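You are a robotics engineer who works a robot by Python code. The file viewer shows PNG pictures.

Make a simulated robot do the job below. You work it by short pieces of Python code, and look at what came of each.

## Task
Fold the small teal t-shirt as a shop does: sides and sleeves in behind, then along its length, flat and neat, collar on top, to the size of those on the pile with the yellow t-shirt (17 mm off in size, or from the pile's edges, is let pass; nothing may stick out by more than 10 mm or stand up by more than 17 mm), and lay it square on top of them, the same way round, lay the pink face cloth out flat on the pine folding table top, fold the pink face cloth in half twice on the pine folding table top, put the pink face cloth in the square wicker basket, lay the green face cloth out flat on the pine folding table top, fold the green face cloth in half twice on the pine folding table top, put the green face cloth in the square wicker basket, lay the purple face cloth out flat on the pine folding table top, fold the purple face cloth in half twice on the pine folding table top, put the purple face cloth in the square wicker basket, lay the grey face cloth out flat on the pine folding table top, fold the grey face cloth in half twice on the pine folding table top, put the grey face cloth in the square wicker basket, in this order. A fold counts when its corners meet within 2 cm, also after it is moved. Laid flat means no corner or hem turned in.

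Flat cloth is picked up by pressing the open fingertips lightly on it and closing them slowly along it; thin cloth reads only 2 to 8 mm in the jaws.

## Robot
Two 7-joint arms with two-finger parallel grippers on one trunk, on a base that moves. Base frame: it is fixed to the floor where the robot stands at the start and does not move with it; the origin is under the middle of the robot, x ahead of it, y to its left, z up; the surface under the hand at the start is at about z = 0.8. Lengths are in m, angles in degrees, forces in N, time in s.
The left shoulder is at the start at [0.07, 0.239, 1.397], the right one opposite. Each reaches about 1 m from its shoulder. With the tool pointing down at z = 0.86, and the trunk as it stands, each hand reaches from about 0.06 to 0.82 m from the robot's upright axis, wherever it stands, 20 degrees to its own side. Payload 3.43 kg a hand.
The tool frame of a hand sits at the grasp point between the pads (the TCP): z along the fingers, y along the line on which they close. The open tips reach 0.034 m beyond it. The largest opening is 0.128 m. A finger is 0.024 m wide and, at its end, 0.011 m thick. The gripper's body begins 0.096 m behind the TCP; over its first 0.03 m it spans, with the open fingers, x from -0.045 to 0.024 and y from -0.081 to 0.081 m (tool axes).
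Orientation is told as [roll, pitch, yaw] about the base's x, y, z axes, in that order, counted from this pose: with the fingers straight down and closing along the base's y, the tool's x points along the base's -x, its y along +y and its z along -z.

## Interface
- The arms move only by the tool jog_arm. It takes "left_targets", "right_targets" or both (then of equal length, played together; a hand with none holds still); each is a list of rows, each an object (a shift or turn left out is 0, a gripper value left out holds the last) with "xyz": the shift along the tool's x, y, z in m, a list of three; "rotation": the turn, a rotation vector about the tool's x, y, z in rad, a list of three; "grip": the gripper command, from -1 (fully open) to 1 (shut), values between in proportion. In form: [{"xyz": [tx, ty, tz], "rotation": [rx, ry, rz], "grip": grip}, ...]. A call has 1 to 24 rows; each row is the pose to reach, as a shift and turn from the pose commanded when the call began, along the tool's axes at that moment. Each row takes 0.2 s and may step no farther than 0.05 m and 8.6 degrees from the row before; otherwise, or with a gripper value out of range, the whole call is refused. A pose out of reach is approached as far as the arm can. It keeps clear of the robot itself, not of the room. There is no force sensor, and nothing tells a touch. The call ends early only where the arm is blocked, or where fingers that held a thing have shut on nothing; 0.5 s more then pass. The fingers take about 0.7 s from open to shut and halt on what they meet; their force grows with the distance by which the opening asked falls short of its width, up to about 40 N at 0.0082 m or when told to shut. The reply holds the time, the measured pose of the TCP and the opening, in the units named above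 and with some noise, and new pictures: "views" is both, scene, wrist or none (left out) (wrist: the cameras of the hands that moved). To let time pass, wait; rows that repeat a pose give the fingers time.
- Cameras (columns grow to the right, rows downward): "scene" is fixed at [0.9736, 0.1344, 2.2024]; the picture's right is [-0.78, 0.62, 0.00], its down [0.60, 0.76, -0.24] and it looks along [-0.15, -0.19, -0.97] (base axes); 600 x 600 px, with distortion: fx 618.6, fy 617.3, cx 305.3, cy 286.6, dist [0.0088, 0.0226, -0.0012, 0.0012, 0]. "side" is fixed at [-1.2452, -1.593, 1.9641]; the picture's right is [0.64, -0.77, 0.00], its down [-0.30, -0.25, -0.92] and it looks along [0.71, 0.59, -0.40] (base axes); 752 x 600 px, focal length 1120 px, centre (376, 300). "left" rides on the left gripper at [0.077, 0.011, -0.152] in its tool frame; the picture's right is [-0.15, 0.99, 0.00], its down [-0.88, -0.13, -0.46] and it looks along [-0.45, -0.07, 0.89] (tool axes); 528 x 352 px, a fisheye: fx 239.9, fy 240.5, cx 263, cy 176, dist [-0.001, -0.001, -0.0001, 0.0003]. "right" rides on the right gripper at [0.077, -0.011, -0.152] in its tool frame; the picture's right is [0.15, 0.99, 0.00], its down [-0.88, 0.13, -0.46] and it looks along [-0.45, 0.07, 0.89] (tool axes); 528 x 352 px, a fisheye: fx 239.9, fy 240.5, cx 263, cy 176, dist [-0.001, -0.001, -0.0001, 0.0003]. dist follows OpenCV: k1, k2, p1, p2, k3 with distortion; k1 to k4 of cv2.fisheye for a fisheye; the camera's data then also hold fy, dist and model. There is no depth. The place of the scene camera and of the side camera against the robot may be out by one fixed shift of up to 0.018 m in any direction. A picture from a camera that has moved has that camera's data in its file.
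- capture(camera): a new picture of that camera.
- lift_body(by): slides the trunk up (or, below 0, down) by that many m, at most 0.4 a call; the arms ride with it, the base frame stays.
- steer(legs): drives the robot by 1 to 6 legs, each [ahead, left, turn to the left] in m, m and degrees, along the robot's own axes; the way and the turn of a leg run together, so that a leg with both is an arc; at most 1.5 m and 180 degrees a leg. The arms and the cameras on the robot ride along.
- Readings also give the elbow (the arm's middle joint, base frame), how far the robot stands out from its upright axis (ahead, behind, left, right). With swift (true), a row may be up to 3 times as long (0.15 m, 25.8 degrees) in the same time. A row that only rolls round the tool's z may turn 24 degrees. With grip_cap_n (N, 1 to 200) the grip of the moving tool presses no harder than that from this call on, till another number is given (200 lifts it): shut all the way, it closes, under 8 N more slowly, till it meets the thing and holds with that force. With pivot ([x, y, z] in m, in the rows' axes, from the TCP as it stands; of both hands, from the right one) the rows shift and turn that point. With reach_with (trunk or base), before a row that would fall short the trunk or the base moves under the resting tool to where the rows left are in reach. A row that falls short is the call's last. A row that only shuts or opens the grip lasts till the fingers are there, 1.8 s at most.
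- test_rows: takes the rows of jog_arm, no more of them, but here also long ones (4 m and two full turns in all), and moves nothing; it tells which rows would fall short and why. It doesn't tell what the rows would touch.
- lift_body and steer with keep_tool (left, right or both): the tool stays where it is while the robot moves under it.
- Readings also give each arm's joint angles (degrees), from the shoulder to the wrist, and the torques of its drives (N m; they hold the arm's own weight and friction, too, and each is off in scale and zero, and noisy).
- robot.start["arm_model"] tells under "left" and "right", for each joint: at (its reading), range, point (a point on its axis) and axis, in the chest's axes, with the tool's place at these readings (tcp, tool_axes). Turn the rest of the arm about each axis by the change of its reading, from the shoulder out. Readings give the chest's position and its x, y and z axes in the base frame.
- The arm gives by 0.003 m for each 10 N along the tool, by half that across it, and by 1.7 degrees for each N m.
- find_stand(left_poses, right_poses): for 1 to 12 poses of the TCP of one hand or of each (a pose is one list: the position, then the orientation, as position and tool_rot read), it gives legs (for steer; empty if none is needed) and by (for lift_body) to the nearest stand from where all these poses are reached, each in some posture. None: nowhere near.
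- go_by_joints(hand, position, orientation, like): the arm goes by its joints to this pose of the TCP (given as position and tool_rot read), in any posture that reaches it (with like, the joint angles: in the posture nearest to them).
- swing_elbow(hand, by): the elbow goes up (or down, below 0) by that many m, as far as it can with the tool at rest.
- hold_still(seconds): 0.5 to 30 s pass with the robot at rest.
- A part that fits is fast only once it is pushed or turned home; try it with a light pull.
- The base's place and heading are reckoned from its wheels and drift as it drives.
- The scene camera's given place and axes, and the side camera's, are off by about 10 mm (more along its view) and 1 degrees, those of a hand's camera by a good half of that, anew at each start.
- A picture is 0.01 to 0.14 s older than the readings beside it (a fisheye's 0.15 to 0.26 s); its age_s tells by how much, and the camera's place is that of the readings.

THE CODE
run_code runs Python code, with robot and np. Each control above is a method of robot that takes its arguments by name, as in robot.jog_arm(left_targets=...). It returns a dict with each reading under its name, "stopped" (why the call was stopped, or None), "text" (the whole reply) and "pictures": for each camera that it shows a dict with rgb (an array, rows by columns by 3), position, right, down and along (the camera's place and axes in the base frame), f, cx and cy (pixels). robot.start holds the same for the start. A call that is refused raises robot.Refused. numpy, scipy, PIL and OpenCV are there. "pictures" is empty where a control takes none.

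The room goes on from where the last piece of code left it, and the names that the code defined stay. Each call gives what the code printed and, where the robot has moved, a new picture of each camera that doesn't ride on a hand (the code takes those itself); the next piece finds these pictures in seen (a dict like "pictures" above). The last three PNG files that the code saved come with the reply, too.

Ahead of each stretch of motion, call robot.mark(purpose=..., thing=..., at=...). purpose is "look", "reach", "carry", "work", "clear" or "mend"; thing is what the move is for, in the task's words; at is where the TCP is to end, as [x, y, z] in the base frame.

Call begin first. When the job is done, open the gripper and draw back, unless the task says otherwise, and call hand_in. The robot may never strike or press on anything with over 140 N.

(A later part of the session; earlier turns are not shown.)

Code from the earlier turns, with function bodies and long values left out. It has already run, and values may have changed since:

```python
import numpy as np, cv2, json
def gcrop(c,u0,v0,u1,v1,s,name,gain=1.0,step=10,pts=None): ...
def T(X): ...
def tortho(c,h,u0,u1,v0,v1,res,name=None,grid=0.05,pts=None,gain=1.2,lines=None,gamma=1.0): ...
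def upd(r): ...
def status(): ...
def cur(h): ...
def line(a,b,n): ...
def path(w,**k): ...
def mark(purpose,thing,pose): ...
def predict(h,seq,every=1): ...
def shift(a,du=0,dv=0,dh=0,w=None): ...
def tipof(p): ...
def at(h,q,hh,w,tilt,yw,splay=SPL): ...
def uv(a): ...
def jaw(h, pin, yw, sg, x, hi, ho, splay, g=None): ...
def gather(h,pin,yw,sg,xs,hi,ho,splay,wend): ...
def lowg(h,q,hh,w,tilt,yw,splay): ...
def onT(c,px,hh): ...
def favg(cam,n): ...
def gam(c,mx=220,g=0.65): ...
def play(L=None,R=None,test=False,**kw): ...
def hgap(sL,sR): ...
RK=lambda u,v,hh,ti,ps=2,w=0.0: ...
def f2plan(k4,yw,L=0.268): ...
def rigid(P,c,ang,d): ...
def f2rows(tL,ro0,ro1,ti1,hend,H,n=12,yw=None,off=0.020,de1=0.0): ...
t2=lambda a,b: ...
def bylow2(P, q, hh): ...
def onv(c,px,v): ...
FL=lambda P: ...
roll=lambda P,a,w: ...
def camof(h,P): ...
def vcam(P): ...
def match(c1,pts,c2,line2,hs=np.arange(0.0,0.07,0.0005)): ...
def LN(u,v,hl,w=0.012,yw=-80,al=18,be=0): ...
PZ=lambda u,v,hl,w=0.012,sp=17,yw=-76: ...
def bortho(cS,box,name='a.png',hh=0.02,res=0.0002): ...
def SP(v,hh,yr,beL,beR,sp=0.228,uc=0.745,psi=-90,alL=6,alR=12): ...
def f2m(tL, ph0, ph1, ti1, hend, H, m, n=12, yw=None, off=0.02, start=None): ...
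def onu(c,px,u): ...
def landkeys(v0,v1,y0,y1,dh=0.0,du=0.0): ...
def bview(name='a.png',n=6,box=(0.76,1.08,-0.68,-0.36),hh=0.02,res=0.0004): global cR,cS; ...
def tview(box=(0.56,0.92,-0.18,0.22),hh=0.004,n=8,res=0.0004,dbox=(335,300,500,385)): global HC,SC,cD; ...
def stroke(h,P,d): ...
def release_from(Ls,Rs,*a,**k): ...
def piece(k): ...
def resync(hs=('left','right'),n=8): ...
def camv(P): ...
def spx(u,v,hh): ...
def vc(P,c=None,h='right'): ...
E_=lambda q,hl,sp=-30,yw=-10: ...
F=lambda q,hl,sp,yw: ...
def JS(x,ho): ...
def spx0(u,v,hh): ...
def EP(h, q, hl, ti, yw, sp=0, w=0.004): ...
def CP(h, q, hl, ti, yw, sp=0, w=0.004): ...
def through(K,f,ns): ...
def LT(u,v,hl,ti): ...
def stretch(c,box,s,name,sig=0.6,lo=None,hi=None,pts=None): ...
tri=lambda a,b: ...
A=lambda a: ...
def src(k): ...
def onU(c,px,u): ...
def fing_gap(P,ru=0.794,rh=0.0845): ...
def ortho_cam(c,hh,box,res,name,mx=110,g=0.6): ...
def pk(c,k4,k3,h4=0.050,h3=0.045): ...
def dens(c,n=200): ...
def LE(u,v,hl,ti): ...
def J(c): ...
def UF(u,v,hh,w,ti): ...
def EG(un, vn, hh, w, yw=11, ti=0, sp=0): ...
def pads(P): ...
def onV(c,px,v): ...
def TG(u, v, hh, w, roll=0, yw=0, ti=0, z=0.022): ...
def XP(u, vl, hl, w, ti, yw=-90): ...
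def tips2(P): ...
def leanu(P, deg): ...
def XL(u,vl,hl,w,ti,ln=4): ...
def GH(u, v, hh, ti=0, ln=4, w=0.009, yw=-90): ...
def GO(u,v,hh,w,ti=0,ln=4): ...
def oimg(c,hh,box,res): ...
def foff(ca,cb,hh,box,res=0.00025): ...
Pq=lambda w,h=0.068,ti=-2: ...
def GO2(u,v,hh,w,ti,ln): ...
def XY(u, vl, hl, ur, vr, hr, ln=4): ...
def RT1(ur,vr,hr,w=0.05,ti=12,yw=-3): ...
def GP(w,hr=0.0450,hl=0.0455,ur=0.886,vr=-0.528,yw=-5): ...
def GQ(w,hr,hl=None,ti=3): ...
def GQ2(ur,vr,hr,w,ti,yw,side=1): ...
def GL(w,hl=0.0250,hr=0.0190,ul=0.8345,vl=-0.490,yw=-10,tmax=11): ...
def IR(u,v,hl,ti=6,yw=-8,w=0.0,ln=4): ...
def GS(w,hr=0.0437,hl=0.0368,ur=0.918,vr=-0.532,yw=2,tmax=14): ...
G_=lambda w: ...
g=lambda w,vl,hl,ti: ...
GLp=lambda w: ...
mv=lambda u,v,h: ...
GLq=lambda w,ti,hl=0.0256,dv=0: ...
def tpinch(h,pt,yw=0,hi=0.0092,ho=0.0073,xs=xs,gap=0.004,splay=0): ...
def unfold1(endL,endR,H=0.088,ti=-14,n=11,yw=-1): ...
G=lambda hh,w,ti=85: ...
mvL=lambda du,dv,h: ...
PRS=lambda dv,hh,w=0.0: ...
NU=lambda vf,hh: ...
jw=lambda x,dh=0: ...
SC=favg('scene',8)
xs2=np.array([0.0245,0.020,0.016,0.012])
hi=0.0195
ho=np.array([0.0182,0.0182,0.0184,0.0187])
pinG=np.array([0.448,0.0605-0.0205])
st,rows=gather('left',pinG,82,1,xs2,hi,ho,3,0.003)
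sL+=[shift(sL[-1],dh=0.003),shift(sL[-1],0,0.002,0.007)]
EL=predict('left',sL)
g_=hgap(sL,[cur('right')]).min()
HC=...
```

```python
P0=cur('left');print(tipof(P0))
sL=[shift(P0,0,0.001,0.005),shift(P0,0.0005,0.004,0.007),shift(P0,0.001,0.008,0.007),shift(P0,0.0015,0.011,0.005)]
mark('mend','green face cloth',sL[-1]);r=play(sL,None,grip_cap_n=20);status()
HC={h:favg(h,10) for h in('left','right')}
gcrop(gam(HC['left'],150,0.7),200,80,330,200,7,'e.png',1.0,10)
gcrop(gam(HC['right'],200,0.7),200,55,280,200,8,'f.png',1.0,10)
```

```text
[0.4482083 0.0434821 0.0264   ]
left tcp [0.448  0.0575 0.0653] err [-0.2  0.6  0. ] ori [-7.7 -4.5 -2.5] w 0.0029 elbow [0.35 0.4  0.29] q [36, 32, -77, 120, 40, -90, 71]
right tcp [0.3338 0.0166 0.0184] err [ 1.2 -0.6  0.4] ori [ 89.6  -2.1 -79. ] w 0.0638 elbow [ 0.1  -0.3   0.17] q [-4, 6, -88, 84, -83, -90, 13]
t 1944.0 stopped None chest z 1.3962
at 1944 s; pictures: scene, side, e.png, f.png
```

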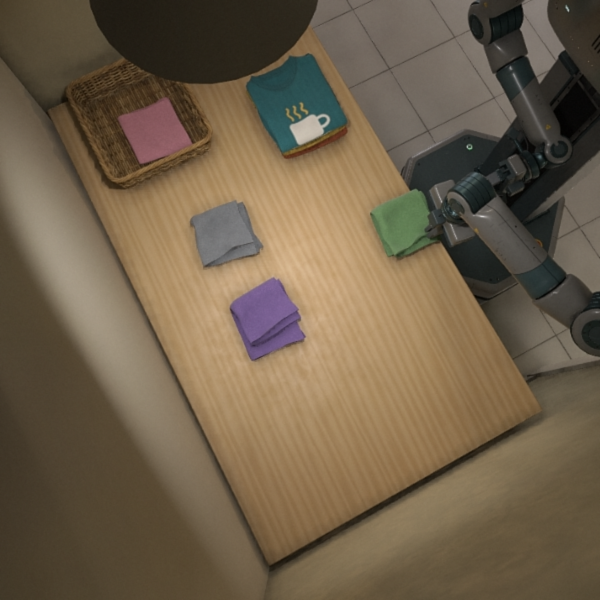

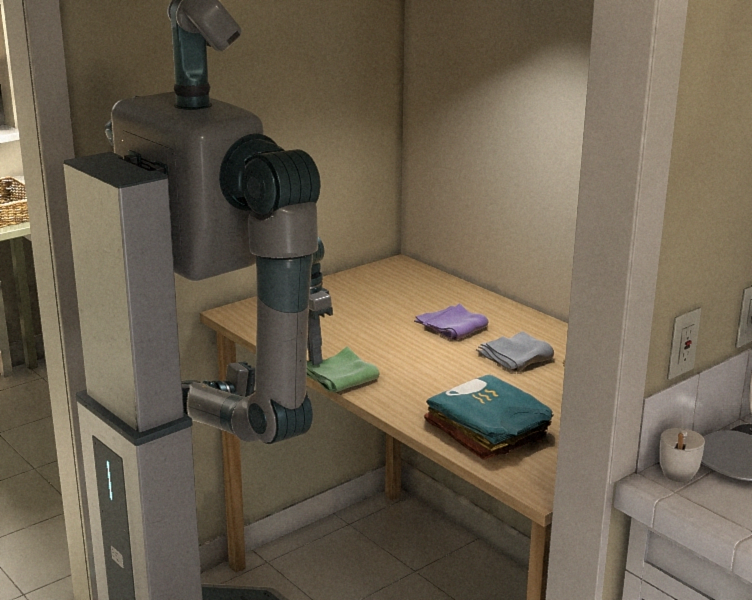

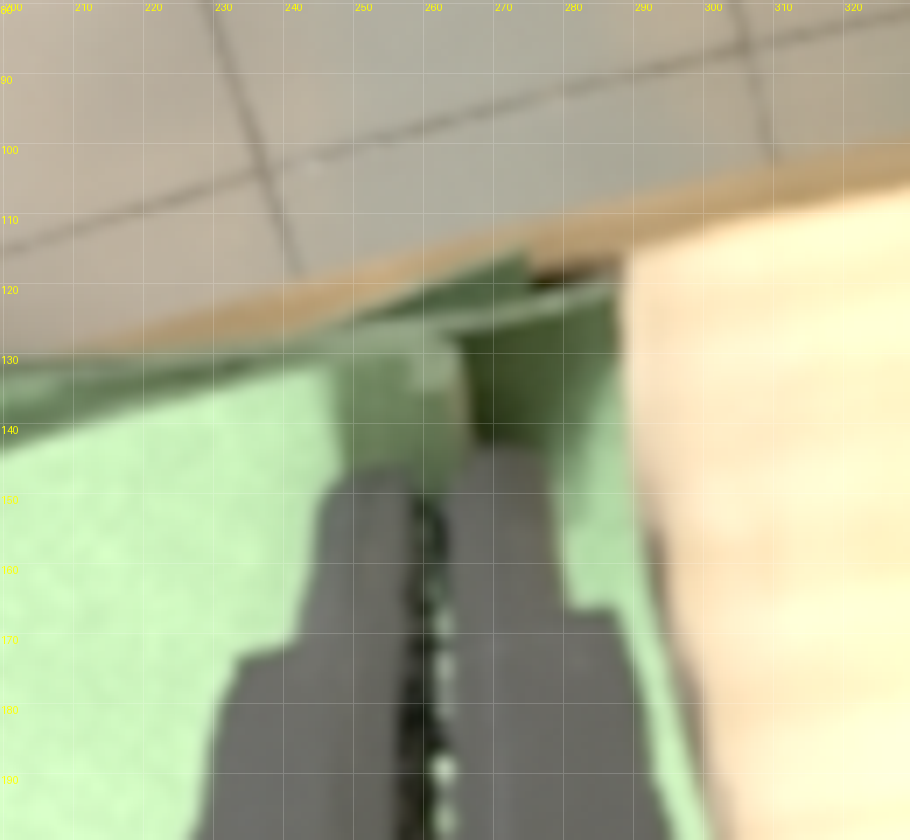

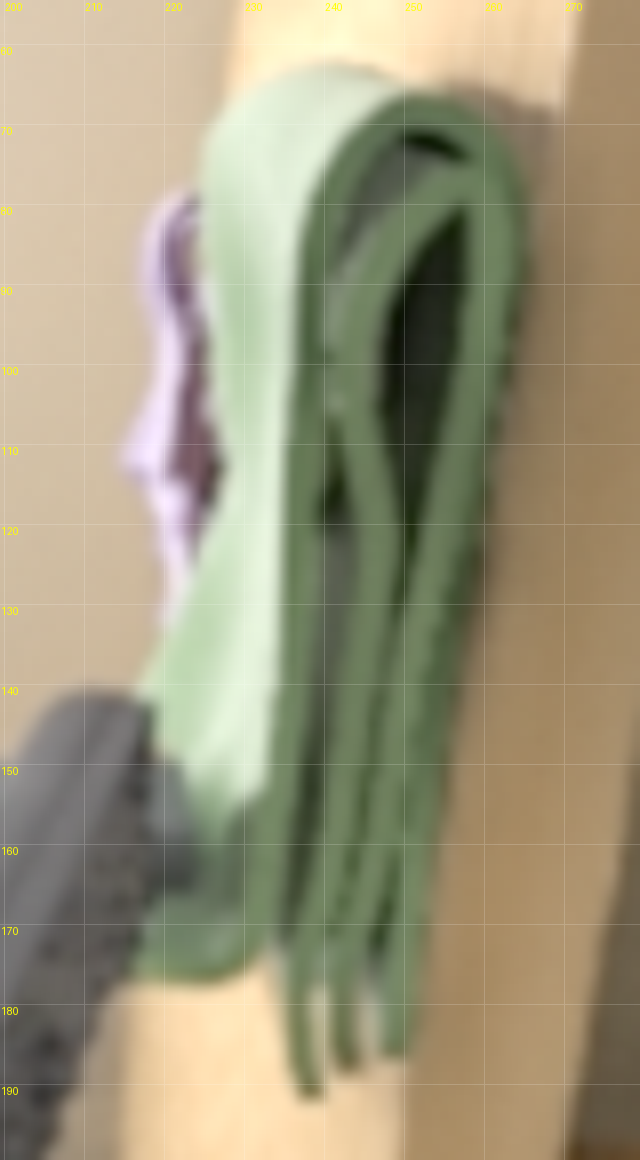

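```python
P1=shift(P0,0.002,0.0145,-0.0055);tt=tips2((P1[0],P1[1],0.003));pinn=np.array(tt[1][:2]);print(tt)
jw=lambda x,hi_,ho_,d=0:jaw('left',pinn+uv(82)*d,82,1,x,hi_,ho_,3)
sL=[shift(P0,0.002,0.0135,0.001),shift(P0,0.002,0.0145,-0.003),P1,jw(0.014,0.0205,0.0205),jw(0.024,0.0205,0.0215),jw(0.032,0.0205,0.023)]
mark('mend','green face cloth',P1);r=play(sL,None,grip_cap_n=20);status()
HC={h:favg(h,10) for h in('left','right')}
gcrop(gam(HC['left'],150,0.7),200,80,330,200,7,'e.png',1.0,10)
gcrop(gam(HC['right'],200,0.7),200,55,280,200,8,'f.png',1.0,10)
```

```text
[[0.4504, 0.0595, 0.0208], [0.45, 0.0565, 0.021]]
left tcp [0.4501 0.0715 0.0554] err [ 0.   1.6 -0.2] ori [-8.1  3.9 -3.6] w 0.0325 elbow [0.36 0.38 0.29] q [37, 29, -80, 117, 37, -98, 72]
right tcp [0.3338 0.0165 0.0185] err [ 1.1 -0.7  0.5] ori [ 89.6  -2.1 -79. ] w 0.0638 elbow [ 0.1  -0.3   0.17] q [-4, 6, -88, 84, -83, -90, 13]
t 1945.8 stopped None chest z 1.3963
at 1946 s; pictures: scene, side, e.png, f.png
```

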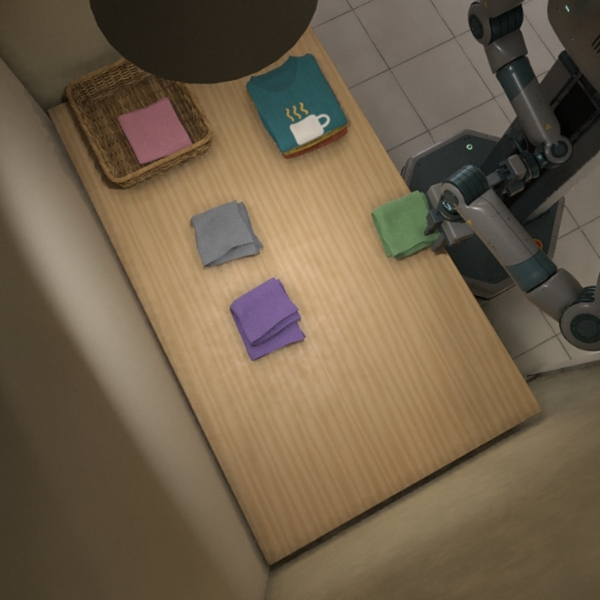

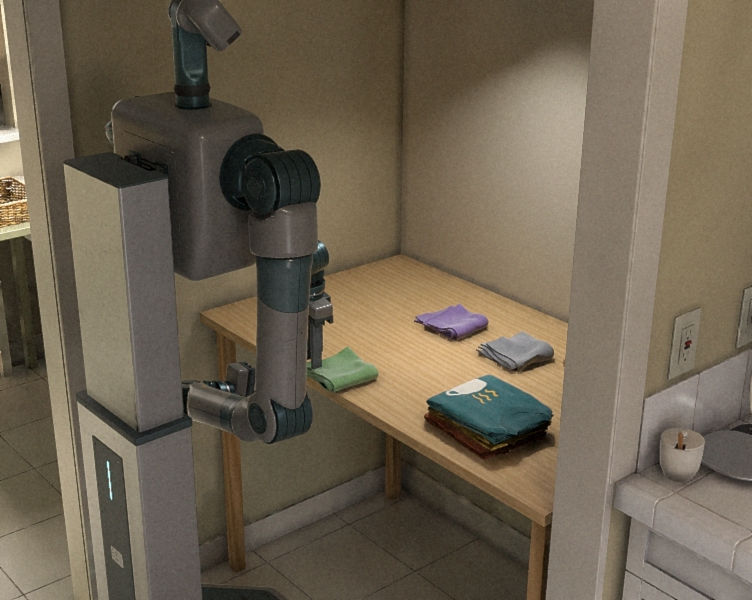

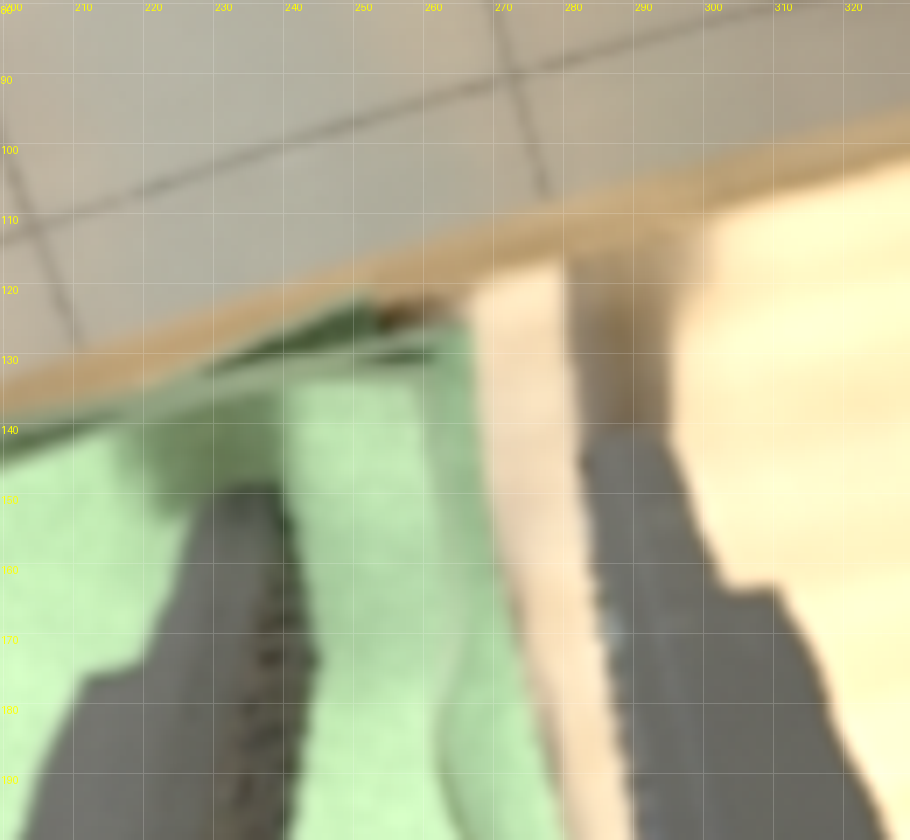

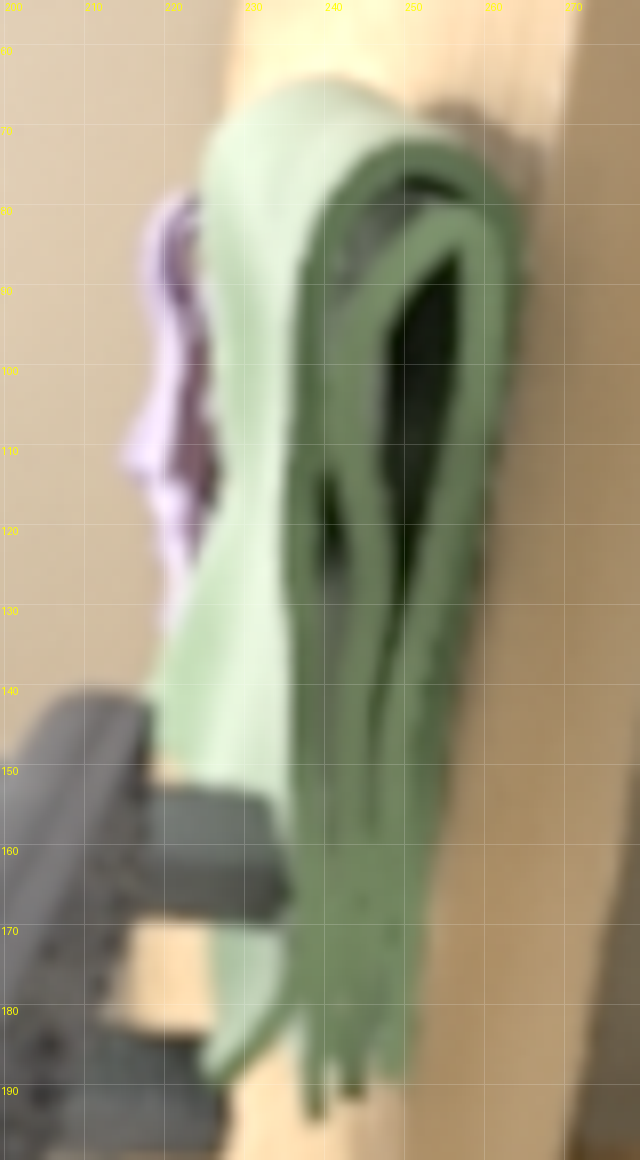

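```python
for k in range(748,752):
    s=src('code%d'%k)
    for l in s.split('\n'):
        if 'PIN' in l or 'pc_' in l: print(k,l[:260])
P0=cur('left')
H1=at('left',(0.492,0.018),0.044,0.046,0,84,3)
sL=[shift(P0,dh=0.004),shift(P0,0,-0.001,0.013),shift(P0,0.006,-0.007,0.024)]+line(shift(P0,0.006,-0.007,0.024),H1,3)
EL=predict('left',sL)
mark('clear','green face cloth',H1);r=play(sL,None,grip_cap_n=20);r=robot.hold_still(seconds=1.0);upd(r);status()
HC={h:favg(h,12) for h in('left','right')}
gcrop(gam(HC['left'],150,0.7),150,35,350,200,6,'e.png',1.0,10)
gcrop(gam(HC['right'],200,0.7),200,55,280,205,8,'f.png',1.0,10)
```

```text
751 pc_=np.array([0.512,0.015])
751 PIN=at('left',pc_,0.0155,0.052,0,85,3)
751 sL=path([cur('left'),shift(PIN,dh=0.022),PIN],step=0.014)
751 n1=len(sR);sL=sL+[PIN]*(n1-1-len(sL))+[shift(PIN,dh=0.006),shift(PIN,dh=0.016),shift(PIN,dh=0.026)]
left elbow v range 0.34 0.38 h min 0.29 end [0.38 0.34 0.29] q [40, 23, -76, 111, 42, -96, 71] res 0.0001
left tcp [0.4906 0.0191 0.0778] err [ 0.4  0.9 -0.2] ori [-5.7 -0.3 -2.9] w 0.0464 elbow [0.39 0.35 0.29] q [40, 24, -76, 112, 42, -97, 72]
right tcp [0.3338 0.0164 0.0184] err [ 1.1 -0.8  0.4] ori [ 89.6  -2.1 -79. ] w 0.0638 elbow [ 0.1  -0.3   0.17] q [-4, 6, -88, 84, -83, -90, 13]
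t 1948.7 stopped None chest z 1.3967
at 1949 s; pictures: scene, side, e.png, f.png
```

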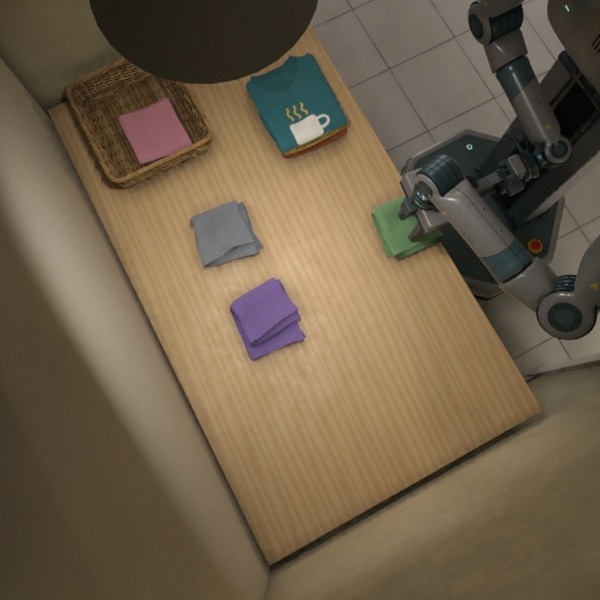

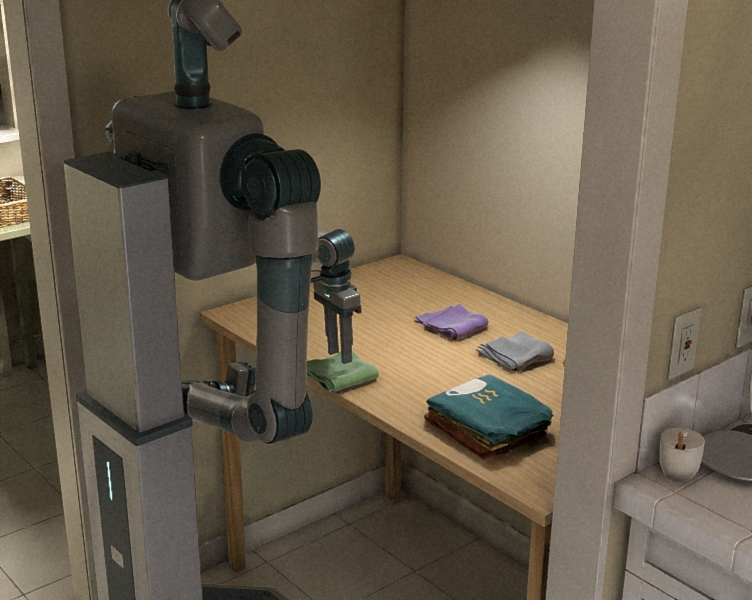

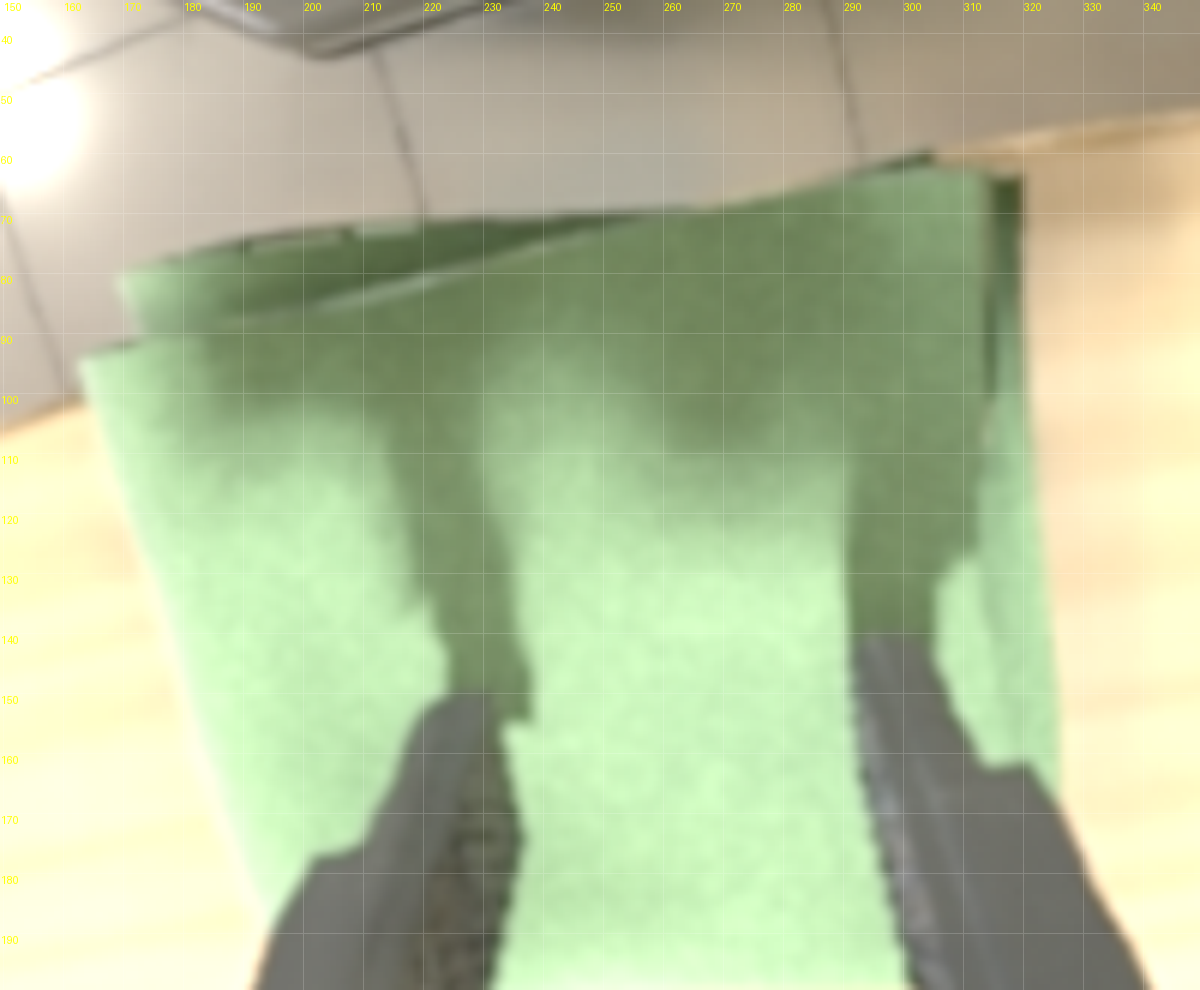

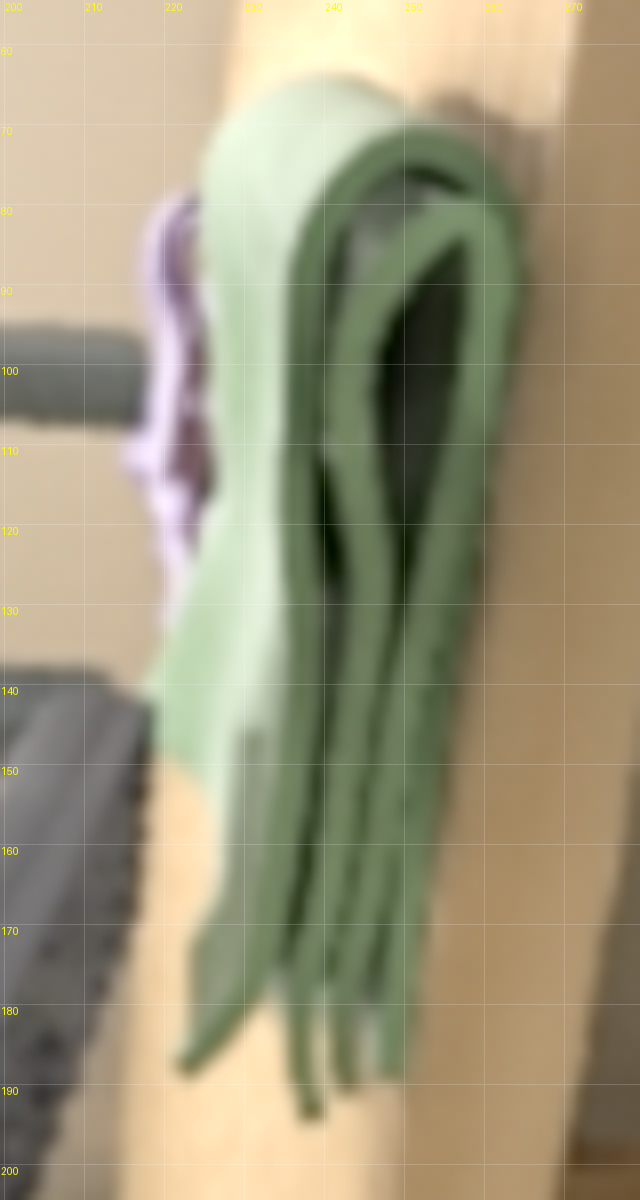

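```python
print('k4',t2((313,63),(222.5,188)),'k3',t2((320,63.5),(238.5,194)),'k1',t2((305,59.5),(248,189)))
PR=lambda v,hh,u=0.4465:lowg('left',(u,v-0.023),hh,0.046,6,84,3)
print(tips2(PR(0.06,0.02)))
sL=path([cur('left'),PR(0.045,0.042,0.455),PR(0.046,0.030)],step=0.018)+[PR(0.049,0.0245),PR(0.054,0.0225),PR(0.060,0.0215),PR(0.064,0.020),PR(0.0655,0.017),PR(0.0655,0.015),PR(0.0655,0.015),PR(0.0655,0.020),PR(0.0655,0.032),PR(0.06,0.044,0.455)]
pc_=np.array([0.497,0.016]);PIN=at('left',pc_,0.016,0.050,0,85,3)
sL+=path([sL[-1],shift(PIN,dh=0.030),shift(PIN,dh=0.024)],step=0.02)
EL=predict('left',sL);g_=hgap(sL,[cur('right')]).min();print(g_)
if g_>0.02:
    mark('work','green face cloth',PR(0.0655,0.015));r=play(sL,None,grip_cap_n=20);r=robot.hold_still(seconds=0.6);upd(r);status()
    HC={h:favg(h,12) for h in('left','right')}
    gcrop(gam(HC['left'],150,0.7),150,35,350,200,6,'e.png',1.0,10)
    gcrop(gam(HC['right'],200,0.7),200,55,280,205,8,'f.png',1.0,10)
```

```text
k4 (array([0.4287, 0.0738, 0.0311]), [0.0009, 0.0009]) k3 (array([0.4324, 0.0831, 0.0117]), [0.0011, 0.0011]) k1 (array([0.4272, 0.0728, 0.0024]), [0.0008, 0.0008])
[[0.4513, 0.0825, 0.0248], [0.4465, 0.037, 0.02]]
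left elbow v range 0.34 0.37 h min 0.28 end [0.39 0.34 0.29] q [40, 23, -76, 110, 42, -96, 72] res 0.0001
0.055
left tcp [0.4949 0.017  0.0739] err [-0.3  0.8 -0.1] ori [-4.8 -0.1 -2.9] w 0.0484 elbow [0.39 0.34 0.29] q [40, 23, -76, 111, 42, -96, 72]
right tcp [0.3338 0.0164 0.0184] err [ 1.1 -0.8  0.4] ori [ 89.6  -2.1 -79. ] w 0.0638 elbow [ 0.1  -0.3   0.17] q [-4, 6, -88, 84, -83, -90, 13]
t 1954.3 stopped None chest z 1.396
at 1954 s; pictures: scene, side, e.png, f.png
```

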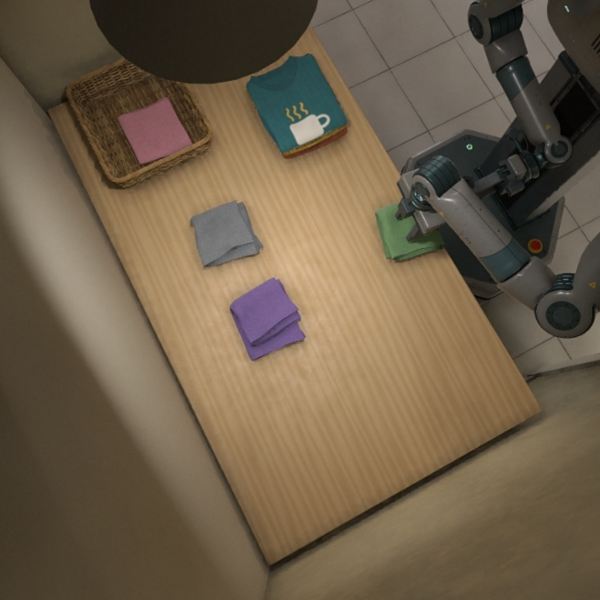

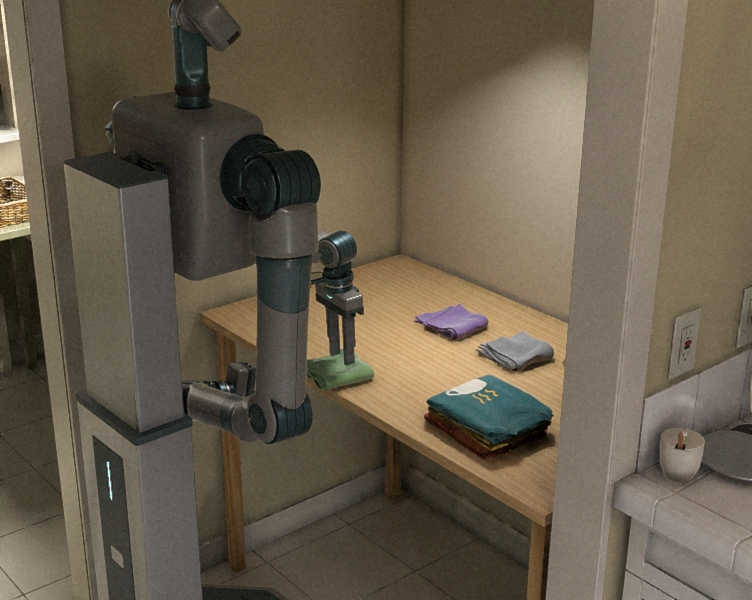

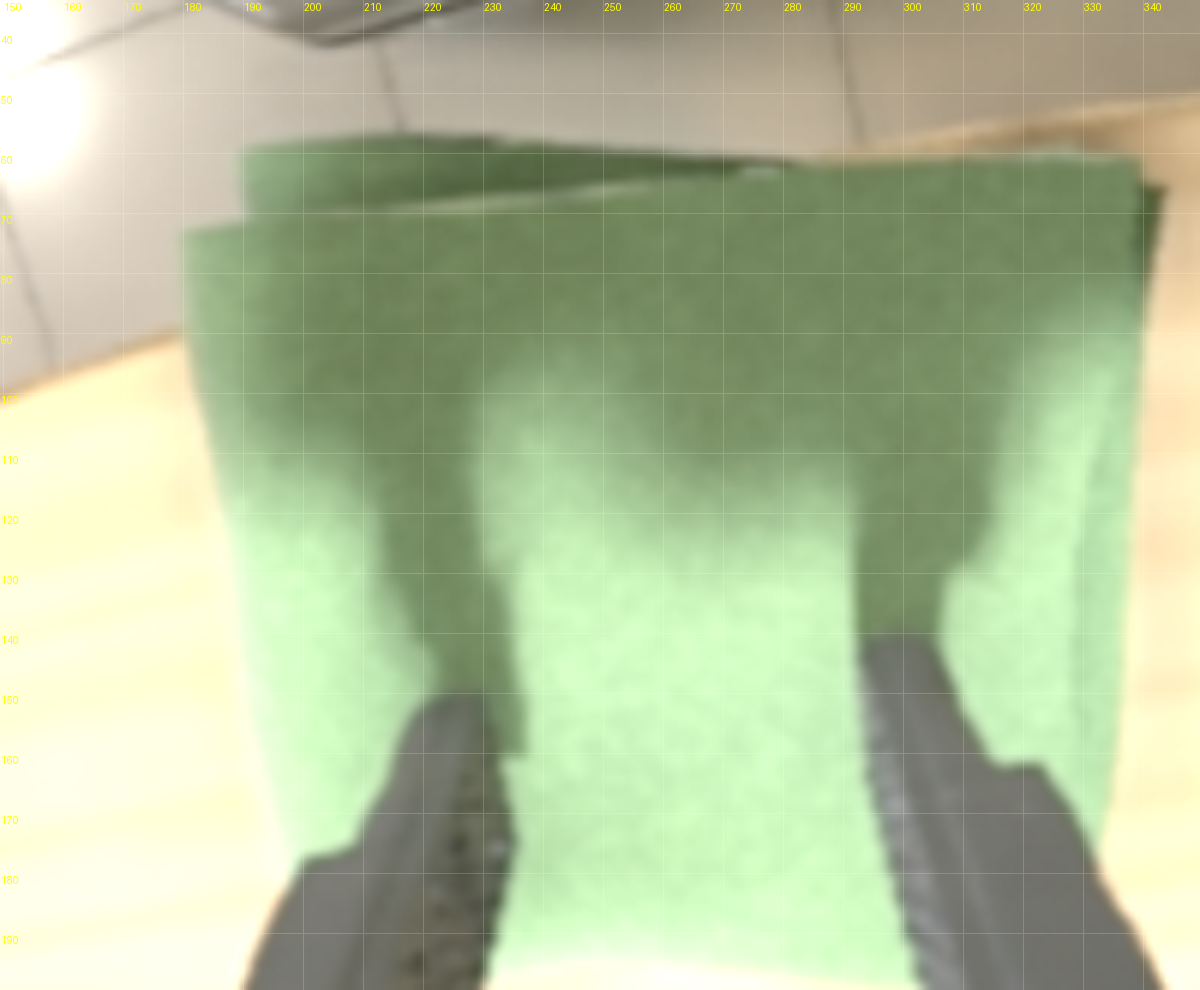

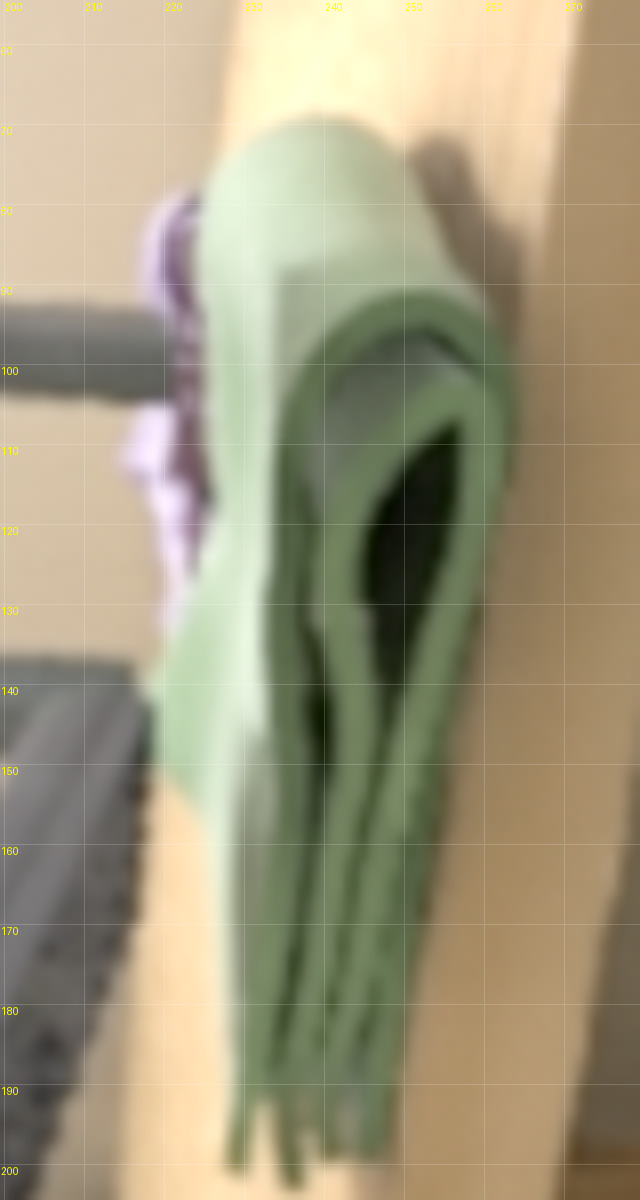

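```python
print('k4',t2((339,61.5),(228.5,201)),'k3',t2((343.5,65.5),(236,203)),'k1',t2((328,59.5),(245,199.5)))
for nm,px,hh in (('tube near inner',(190,60),0.014),('tube near outer',(180,74),0.018),('outer hem',(270,63),0.021),('outer hem',(220,69),0.024),('inner hem',(250,60),0.012),('inner hem',(220,57),0.014),('tube side',(198,175),0.018),('k3 hem',(332,172),0.014)): print(nm,onT(HC['left'],px,hh).round(4))
SC=favg('scene',8);tortho(gam(SC,220,0.8),0.015,0.38,0.62,-0.10,0.14,0.0003,'a.png',grid=0.02,gain=1.0)
```

```text
k4 (array([0.4347, 0.0938, 0.0223]), [0.0006, 0.0006]) k3 (array([0.44  , 0.1001, 0.0123]), [0.0009, 0.0009]) k1 (array([0.4335, 0.0901, 0.003 ]), [0.0004, 0.0004])
tube near inner [ 0.4056 -0.024   0.014 ]
tube near outer [ 0.4144 -0.0347  0.018 ]
outer hem [0.4258 0.0393 0.021 ]
outer hem [4.205e-01 2.000e-04 2.400e-02]
inner hem [0.4201 0.0241 0.012 ]
inner hem [0.411  0.0011 0.014 ]
tube side [ 0.5102 -0.0516  0.018 ]
k3 hem [0.54   0.0773 0.014 ]
at 1954 s; pictures: a.png
```

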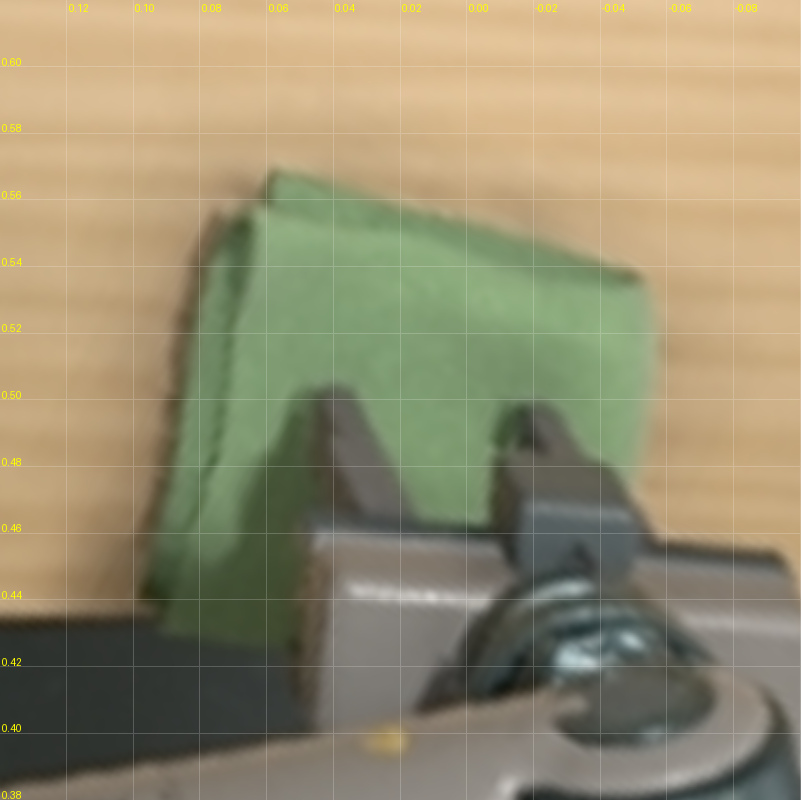

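```python
sL=[shift(PIN,dh=0.015),shift(PIN,dh=0.007),shift(PIN,dh=0.002),PIN]+[rigid(PIN,pc_,9*t,(-0.0245*t,0.002*t)) for t in (0.08,0.24,0.42,0.6,0.78,0.92,1.0)]
EL=predict('left',sL);print(hgap(sL,[cur('right')]).min())
mark('work','green face cloth',sL[-1]);r=play(sL,None);status()
HC={h:favg(h,10) for h in('left','right')}
gcrop(gam(HC['left'],150,0.7),140,10,360,210,5,'e.png',1.0,10)
gcrop(gam(HC['right'],200,0.7),200,50,300,220,7,'f.png',1.0,10)
```

```text
left elbow v range 0.34 0.34 h min 0.27 end [0.36 0.34 0.27] q [35, 23, -75, 110, 37, -96, 80] res 0.0001
0.083
left tcp [0.471  0.0187 0.0511] err [0.2 0.9 1.1] ori [ 4.2  0.1 -3.2] w 0.0484 elbow [0.36 0.34 0.27] q [36, 23, -76, 112, 37, -96, 81]
right tcp [0.3337 0.0162 0.0184] err [ 1.  -0.9  0.4] ori [ 89.6  -2.1 -79. ] w 0.0638 elbow [ 0.1  -0.3   0.17] q [-4, 6, -88, 84, -83, -90, 13]
t 1956.9 stopped None chest z 1.3955
at 1957 s; pictures: scene, side, e.png, f.png
```

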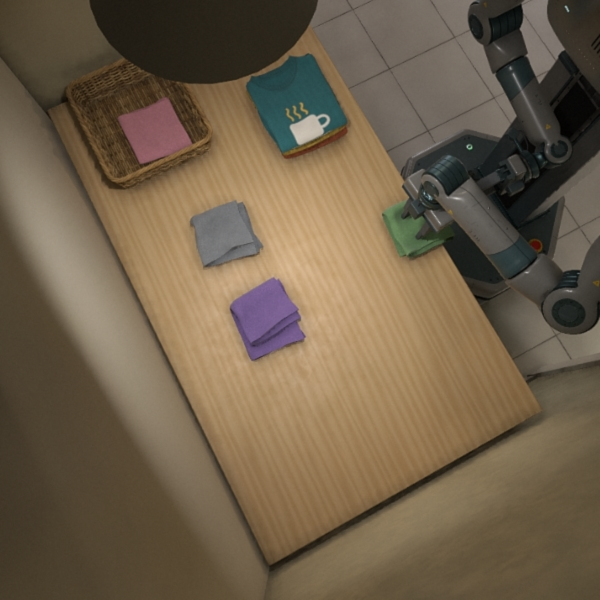

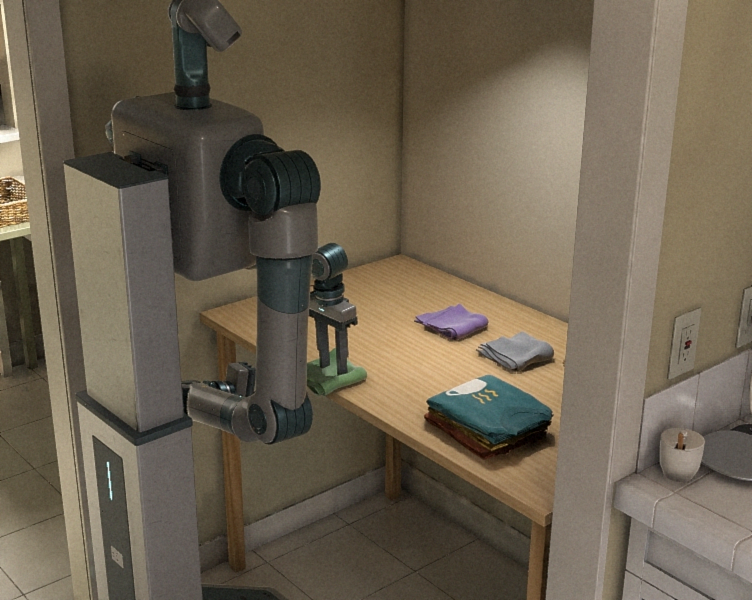

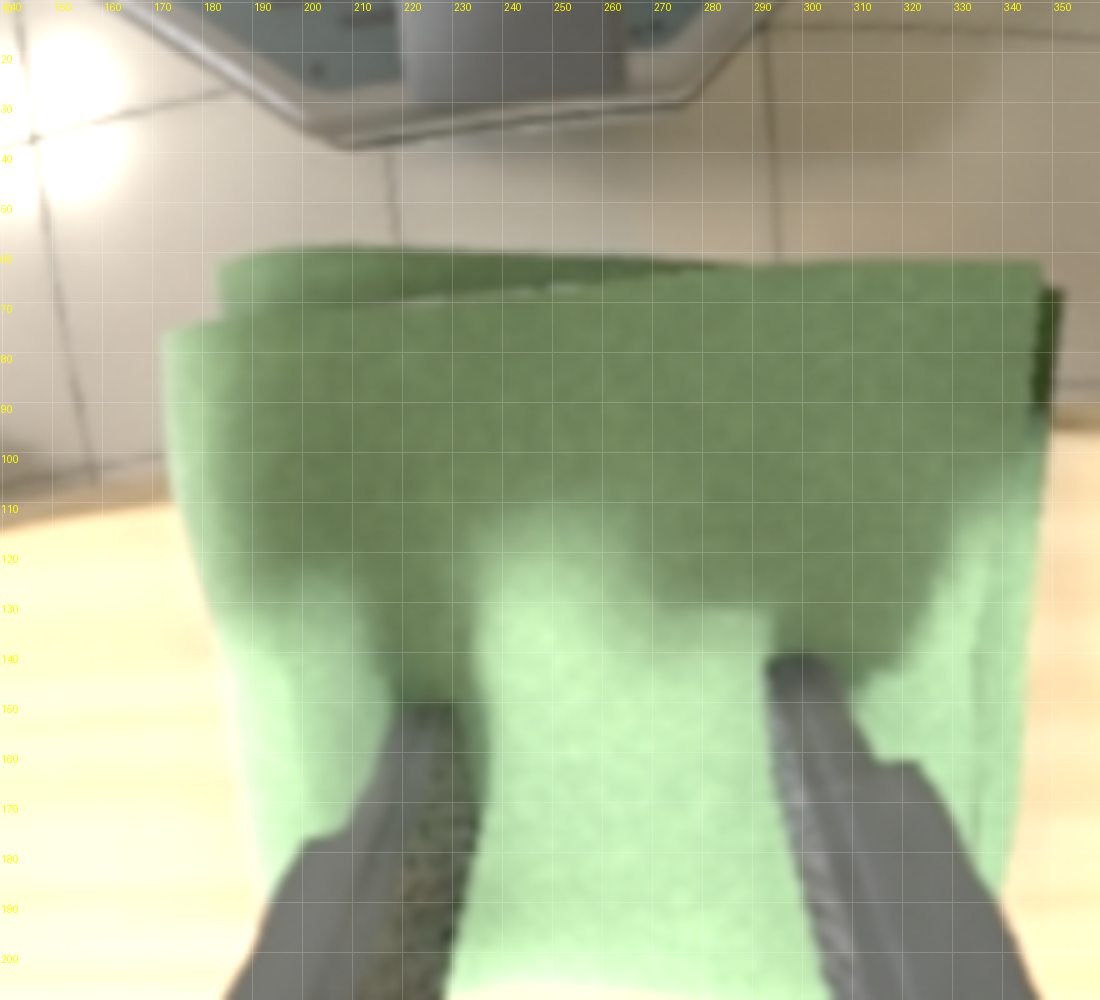

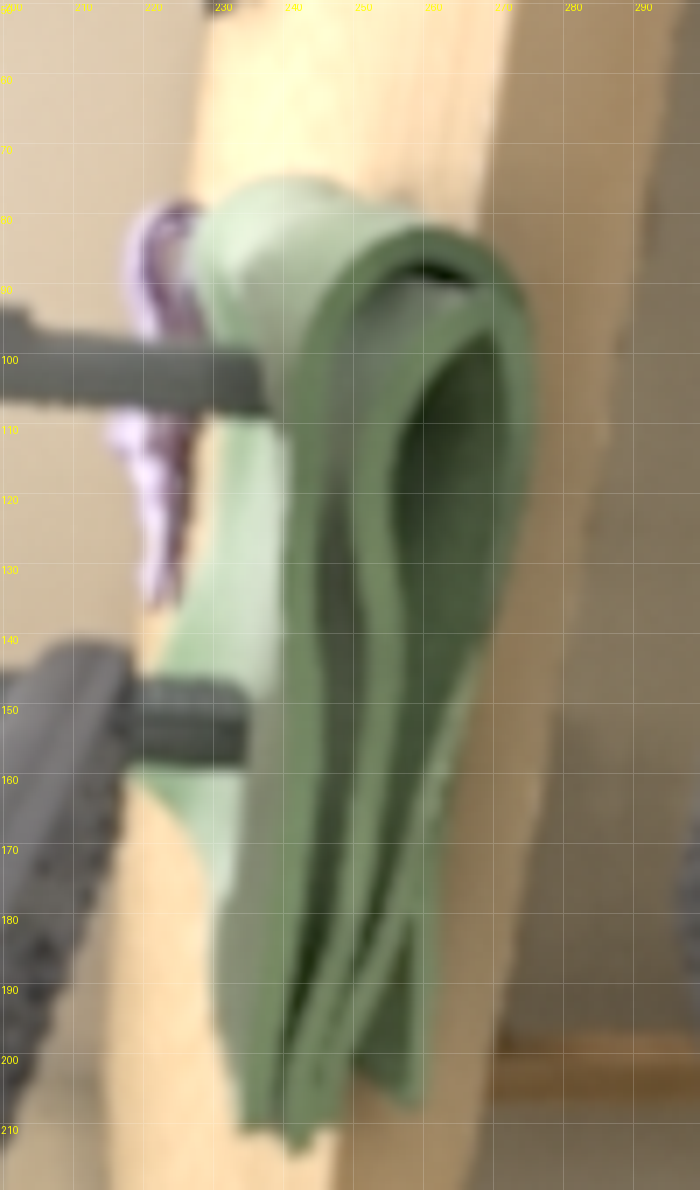

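```python
print('k4',t2((348,62),(235,211)),'k3',t2((352.5,67),(242,214)))
for nm,px,hh in (('tube near inner',(183,62),0.012),('tube near outer',(172,76),0.016),('outer hem',(280,63),0.019),('inner hem',(270,62),0.008),('inner hem',(250,60),0.008)): print(nm,onT(HC['left'],px,hh).round(4))
vj=0.031;ps=0
sR=path([cur('right'),RK(0.383,vj-0.001,0.010,79,ps,0.064),RK(0.4232,vj,0.008,79,ps,0.058)],step=0.02)
sR+=[RK(0.4232,vj,0.0085,79,ps,w) for w in (0.044,0.031,0.021,0.014,0.0,0.0)]
predict('right',sR);print(hgap([cur('left')],sR).min(),[tips2(p) for p in sR[:6]])
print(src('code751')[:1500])
```

```text
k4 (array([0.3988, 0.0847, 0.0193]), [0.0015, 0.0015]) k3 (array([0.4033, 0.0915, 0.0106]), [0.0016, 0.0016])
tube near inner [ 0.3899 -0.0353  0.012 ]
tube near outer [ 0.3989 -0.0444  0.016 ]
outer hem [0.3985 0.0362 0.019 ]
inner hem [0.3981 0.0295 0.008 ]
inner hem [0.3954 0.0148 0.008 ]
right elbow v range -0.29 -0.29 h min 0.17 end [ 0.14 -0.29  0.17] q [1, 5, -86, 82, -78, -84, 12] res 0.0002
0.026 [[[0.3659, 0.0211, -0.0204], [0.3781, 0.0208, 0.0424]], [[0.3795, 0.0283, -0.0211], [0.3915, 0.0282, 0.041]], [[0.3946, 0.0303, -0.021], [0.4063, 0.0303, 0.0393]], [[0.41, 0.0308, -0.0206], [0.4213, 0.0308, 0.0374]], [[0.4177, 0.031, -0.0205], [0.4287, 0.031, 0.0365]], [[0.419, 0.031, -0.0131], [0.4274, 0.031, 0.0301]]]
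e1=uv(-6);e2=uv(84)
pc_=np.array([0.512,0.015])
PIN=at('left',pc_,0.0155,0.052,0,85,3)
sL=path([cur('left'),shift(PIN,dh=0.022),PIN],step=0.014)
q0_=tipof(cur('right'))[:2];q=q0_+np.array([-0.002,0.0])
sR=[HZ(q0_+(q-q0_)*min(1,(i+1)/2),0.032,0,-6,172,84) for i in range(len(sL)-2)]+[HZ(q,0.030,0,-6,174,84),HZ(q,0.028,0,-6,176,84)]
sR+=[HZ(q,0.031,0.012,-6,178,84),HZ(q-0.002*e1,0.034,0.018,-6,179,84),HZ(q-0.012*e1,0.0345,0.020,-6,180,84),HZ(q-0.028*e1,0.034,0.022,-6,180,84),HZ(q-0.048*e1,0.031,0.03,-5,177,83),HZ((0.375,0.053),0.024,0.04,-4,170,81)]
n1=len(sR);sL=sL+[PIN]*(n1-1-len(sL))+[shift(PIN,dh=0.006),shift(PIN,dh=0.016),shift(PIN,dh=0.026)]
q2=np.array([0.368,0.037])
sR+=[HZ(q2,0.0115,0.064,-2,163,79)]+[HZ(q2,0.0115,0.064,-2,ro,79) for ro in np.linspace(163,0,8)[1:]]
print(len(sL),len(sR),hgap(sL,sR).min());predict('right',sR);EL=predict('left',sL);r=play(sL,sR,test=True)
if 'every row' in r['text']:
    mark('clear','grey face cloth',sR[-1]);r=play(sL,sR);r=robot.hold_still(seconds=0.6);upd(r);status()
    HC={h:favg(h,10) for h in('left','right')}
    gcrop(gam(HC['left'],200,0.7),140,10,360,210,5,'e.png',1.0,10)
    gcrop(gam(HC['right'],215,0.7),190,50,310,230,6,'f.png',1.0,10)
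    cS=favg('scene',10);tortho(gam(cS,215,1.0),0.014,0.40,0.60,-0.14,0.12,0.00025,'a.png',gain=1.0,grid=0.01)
at 1957 s; pictures: none, as the robot has not moved
```

```python
mark('reach','green face cloth',sR[-1]);r=play(None,sR,grip_cap_n=20);status()
HC={h:favg(h,6) for h in('left','right')}
gcrop(gam(HC['left'],170,0.7),140,10,370,210,5,'e.png',1.0,10)
gcrop(gam(HC['right'],200,0.7),200,30,320,230,5,'f.png',1.0,10)
P0=cur('left')
LP=at('left',(0.60,0.20),0.10,0.044,16,20,-4)
sL=path([P0,shift(P0,dh=0.02),at('left',(0.495,0.06),0.075,0.05,3,82,0),at('left',(0.55,0.165),0.11,0.046,10,50,-3),LP],step=0.035)
K=[(0.428,vj,0.033,69),(0.46,vj-0.015,0.077,55),(0.54,vj-0.08,0.135,42),(0.66,-0.15,0.19,35)]
sR=[cur('right')]*5+path([cur('right')]+[RK(*k,ps) for k in K],step=0.028,ang=6)
print(len(sL),len(sR),hgap(sL,sR).min());EL=predict('left',sL);ER=predict('right',sR);print(ER[5::2].round(2).tolist());r=play(sL,sR,test=True)
```

```text
left tcp [0.4706 0.0189 0.0511] err [-0.1  1.   1.1] ori [ 4.3  0.1 -3.1] w 0.0484 elbow [0.36 0.34 0.27] q [35, 23, -76, 112, 37, -96, 82]
right tcp [0.3911 0.0296 0.0159] err [ 1.3 -1.4  0.9] ori [ 89.7   0.  -78.9] w 0.011 elbow [ 0.14 -0.29  0.17] q [1, 6, -86, 83, -78, -85, 12]
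t 1961.6 stopped None chest z 1.3959
13 21 0.035
left elbow v range 0.34 0.46 h min 0.28 end [0.41 0.46 0.42] q [58, 42, -88, 113, 45, -87, 4] res 0.0002
right elbow v range -0.38 -0.29 h min 0.17 end [ 0.33 -0.38  0.23] q [25, 16, -39, 121, 6, -103, -47] res 0.0
[[0.14, -0.29, 0.17], [0.14, -0.31, 0.17], [0.16, -0.31, 0.17], [0.2, -0.32, 0.18], [0.23, -0.33, 0.18], [0.26, -0.34, 0.2], [0.29, -0.36, 0.21], [0.32, -0.37, 0.23]]
test 21 rows: every row is in reach
at 1962 s; pictures: scene, side, e.png, f.png
```

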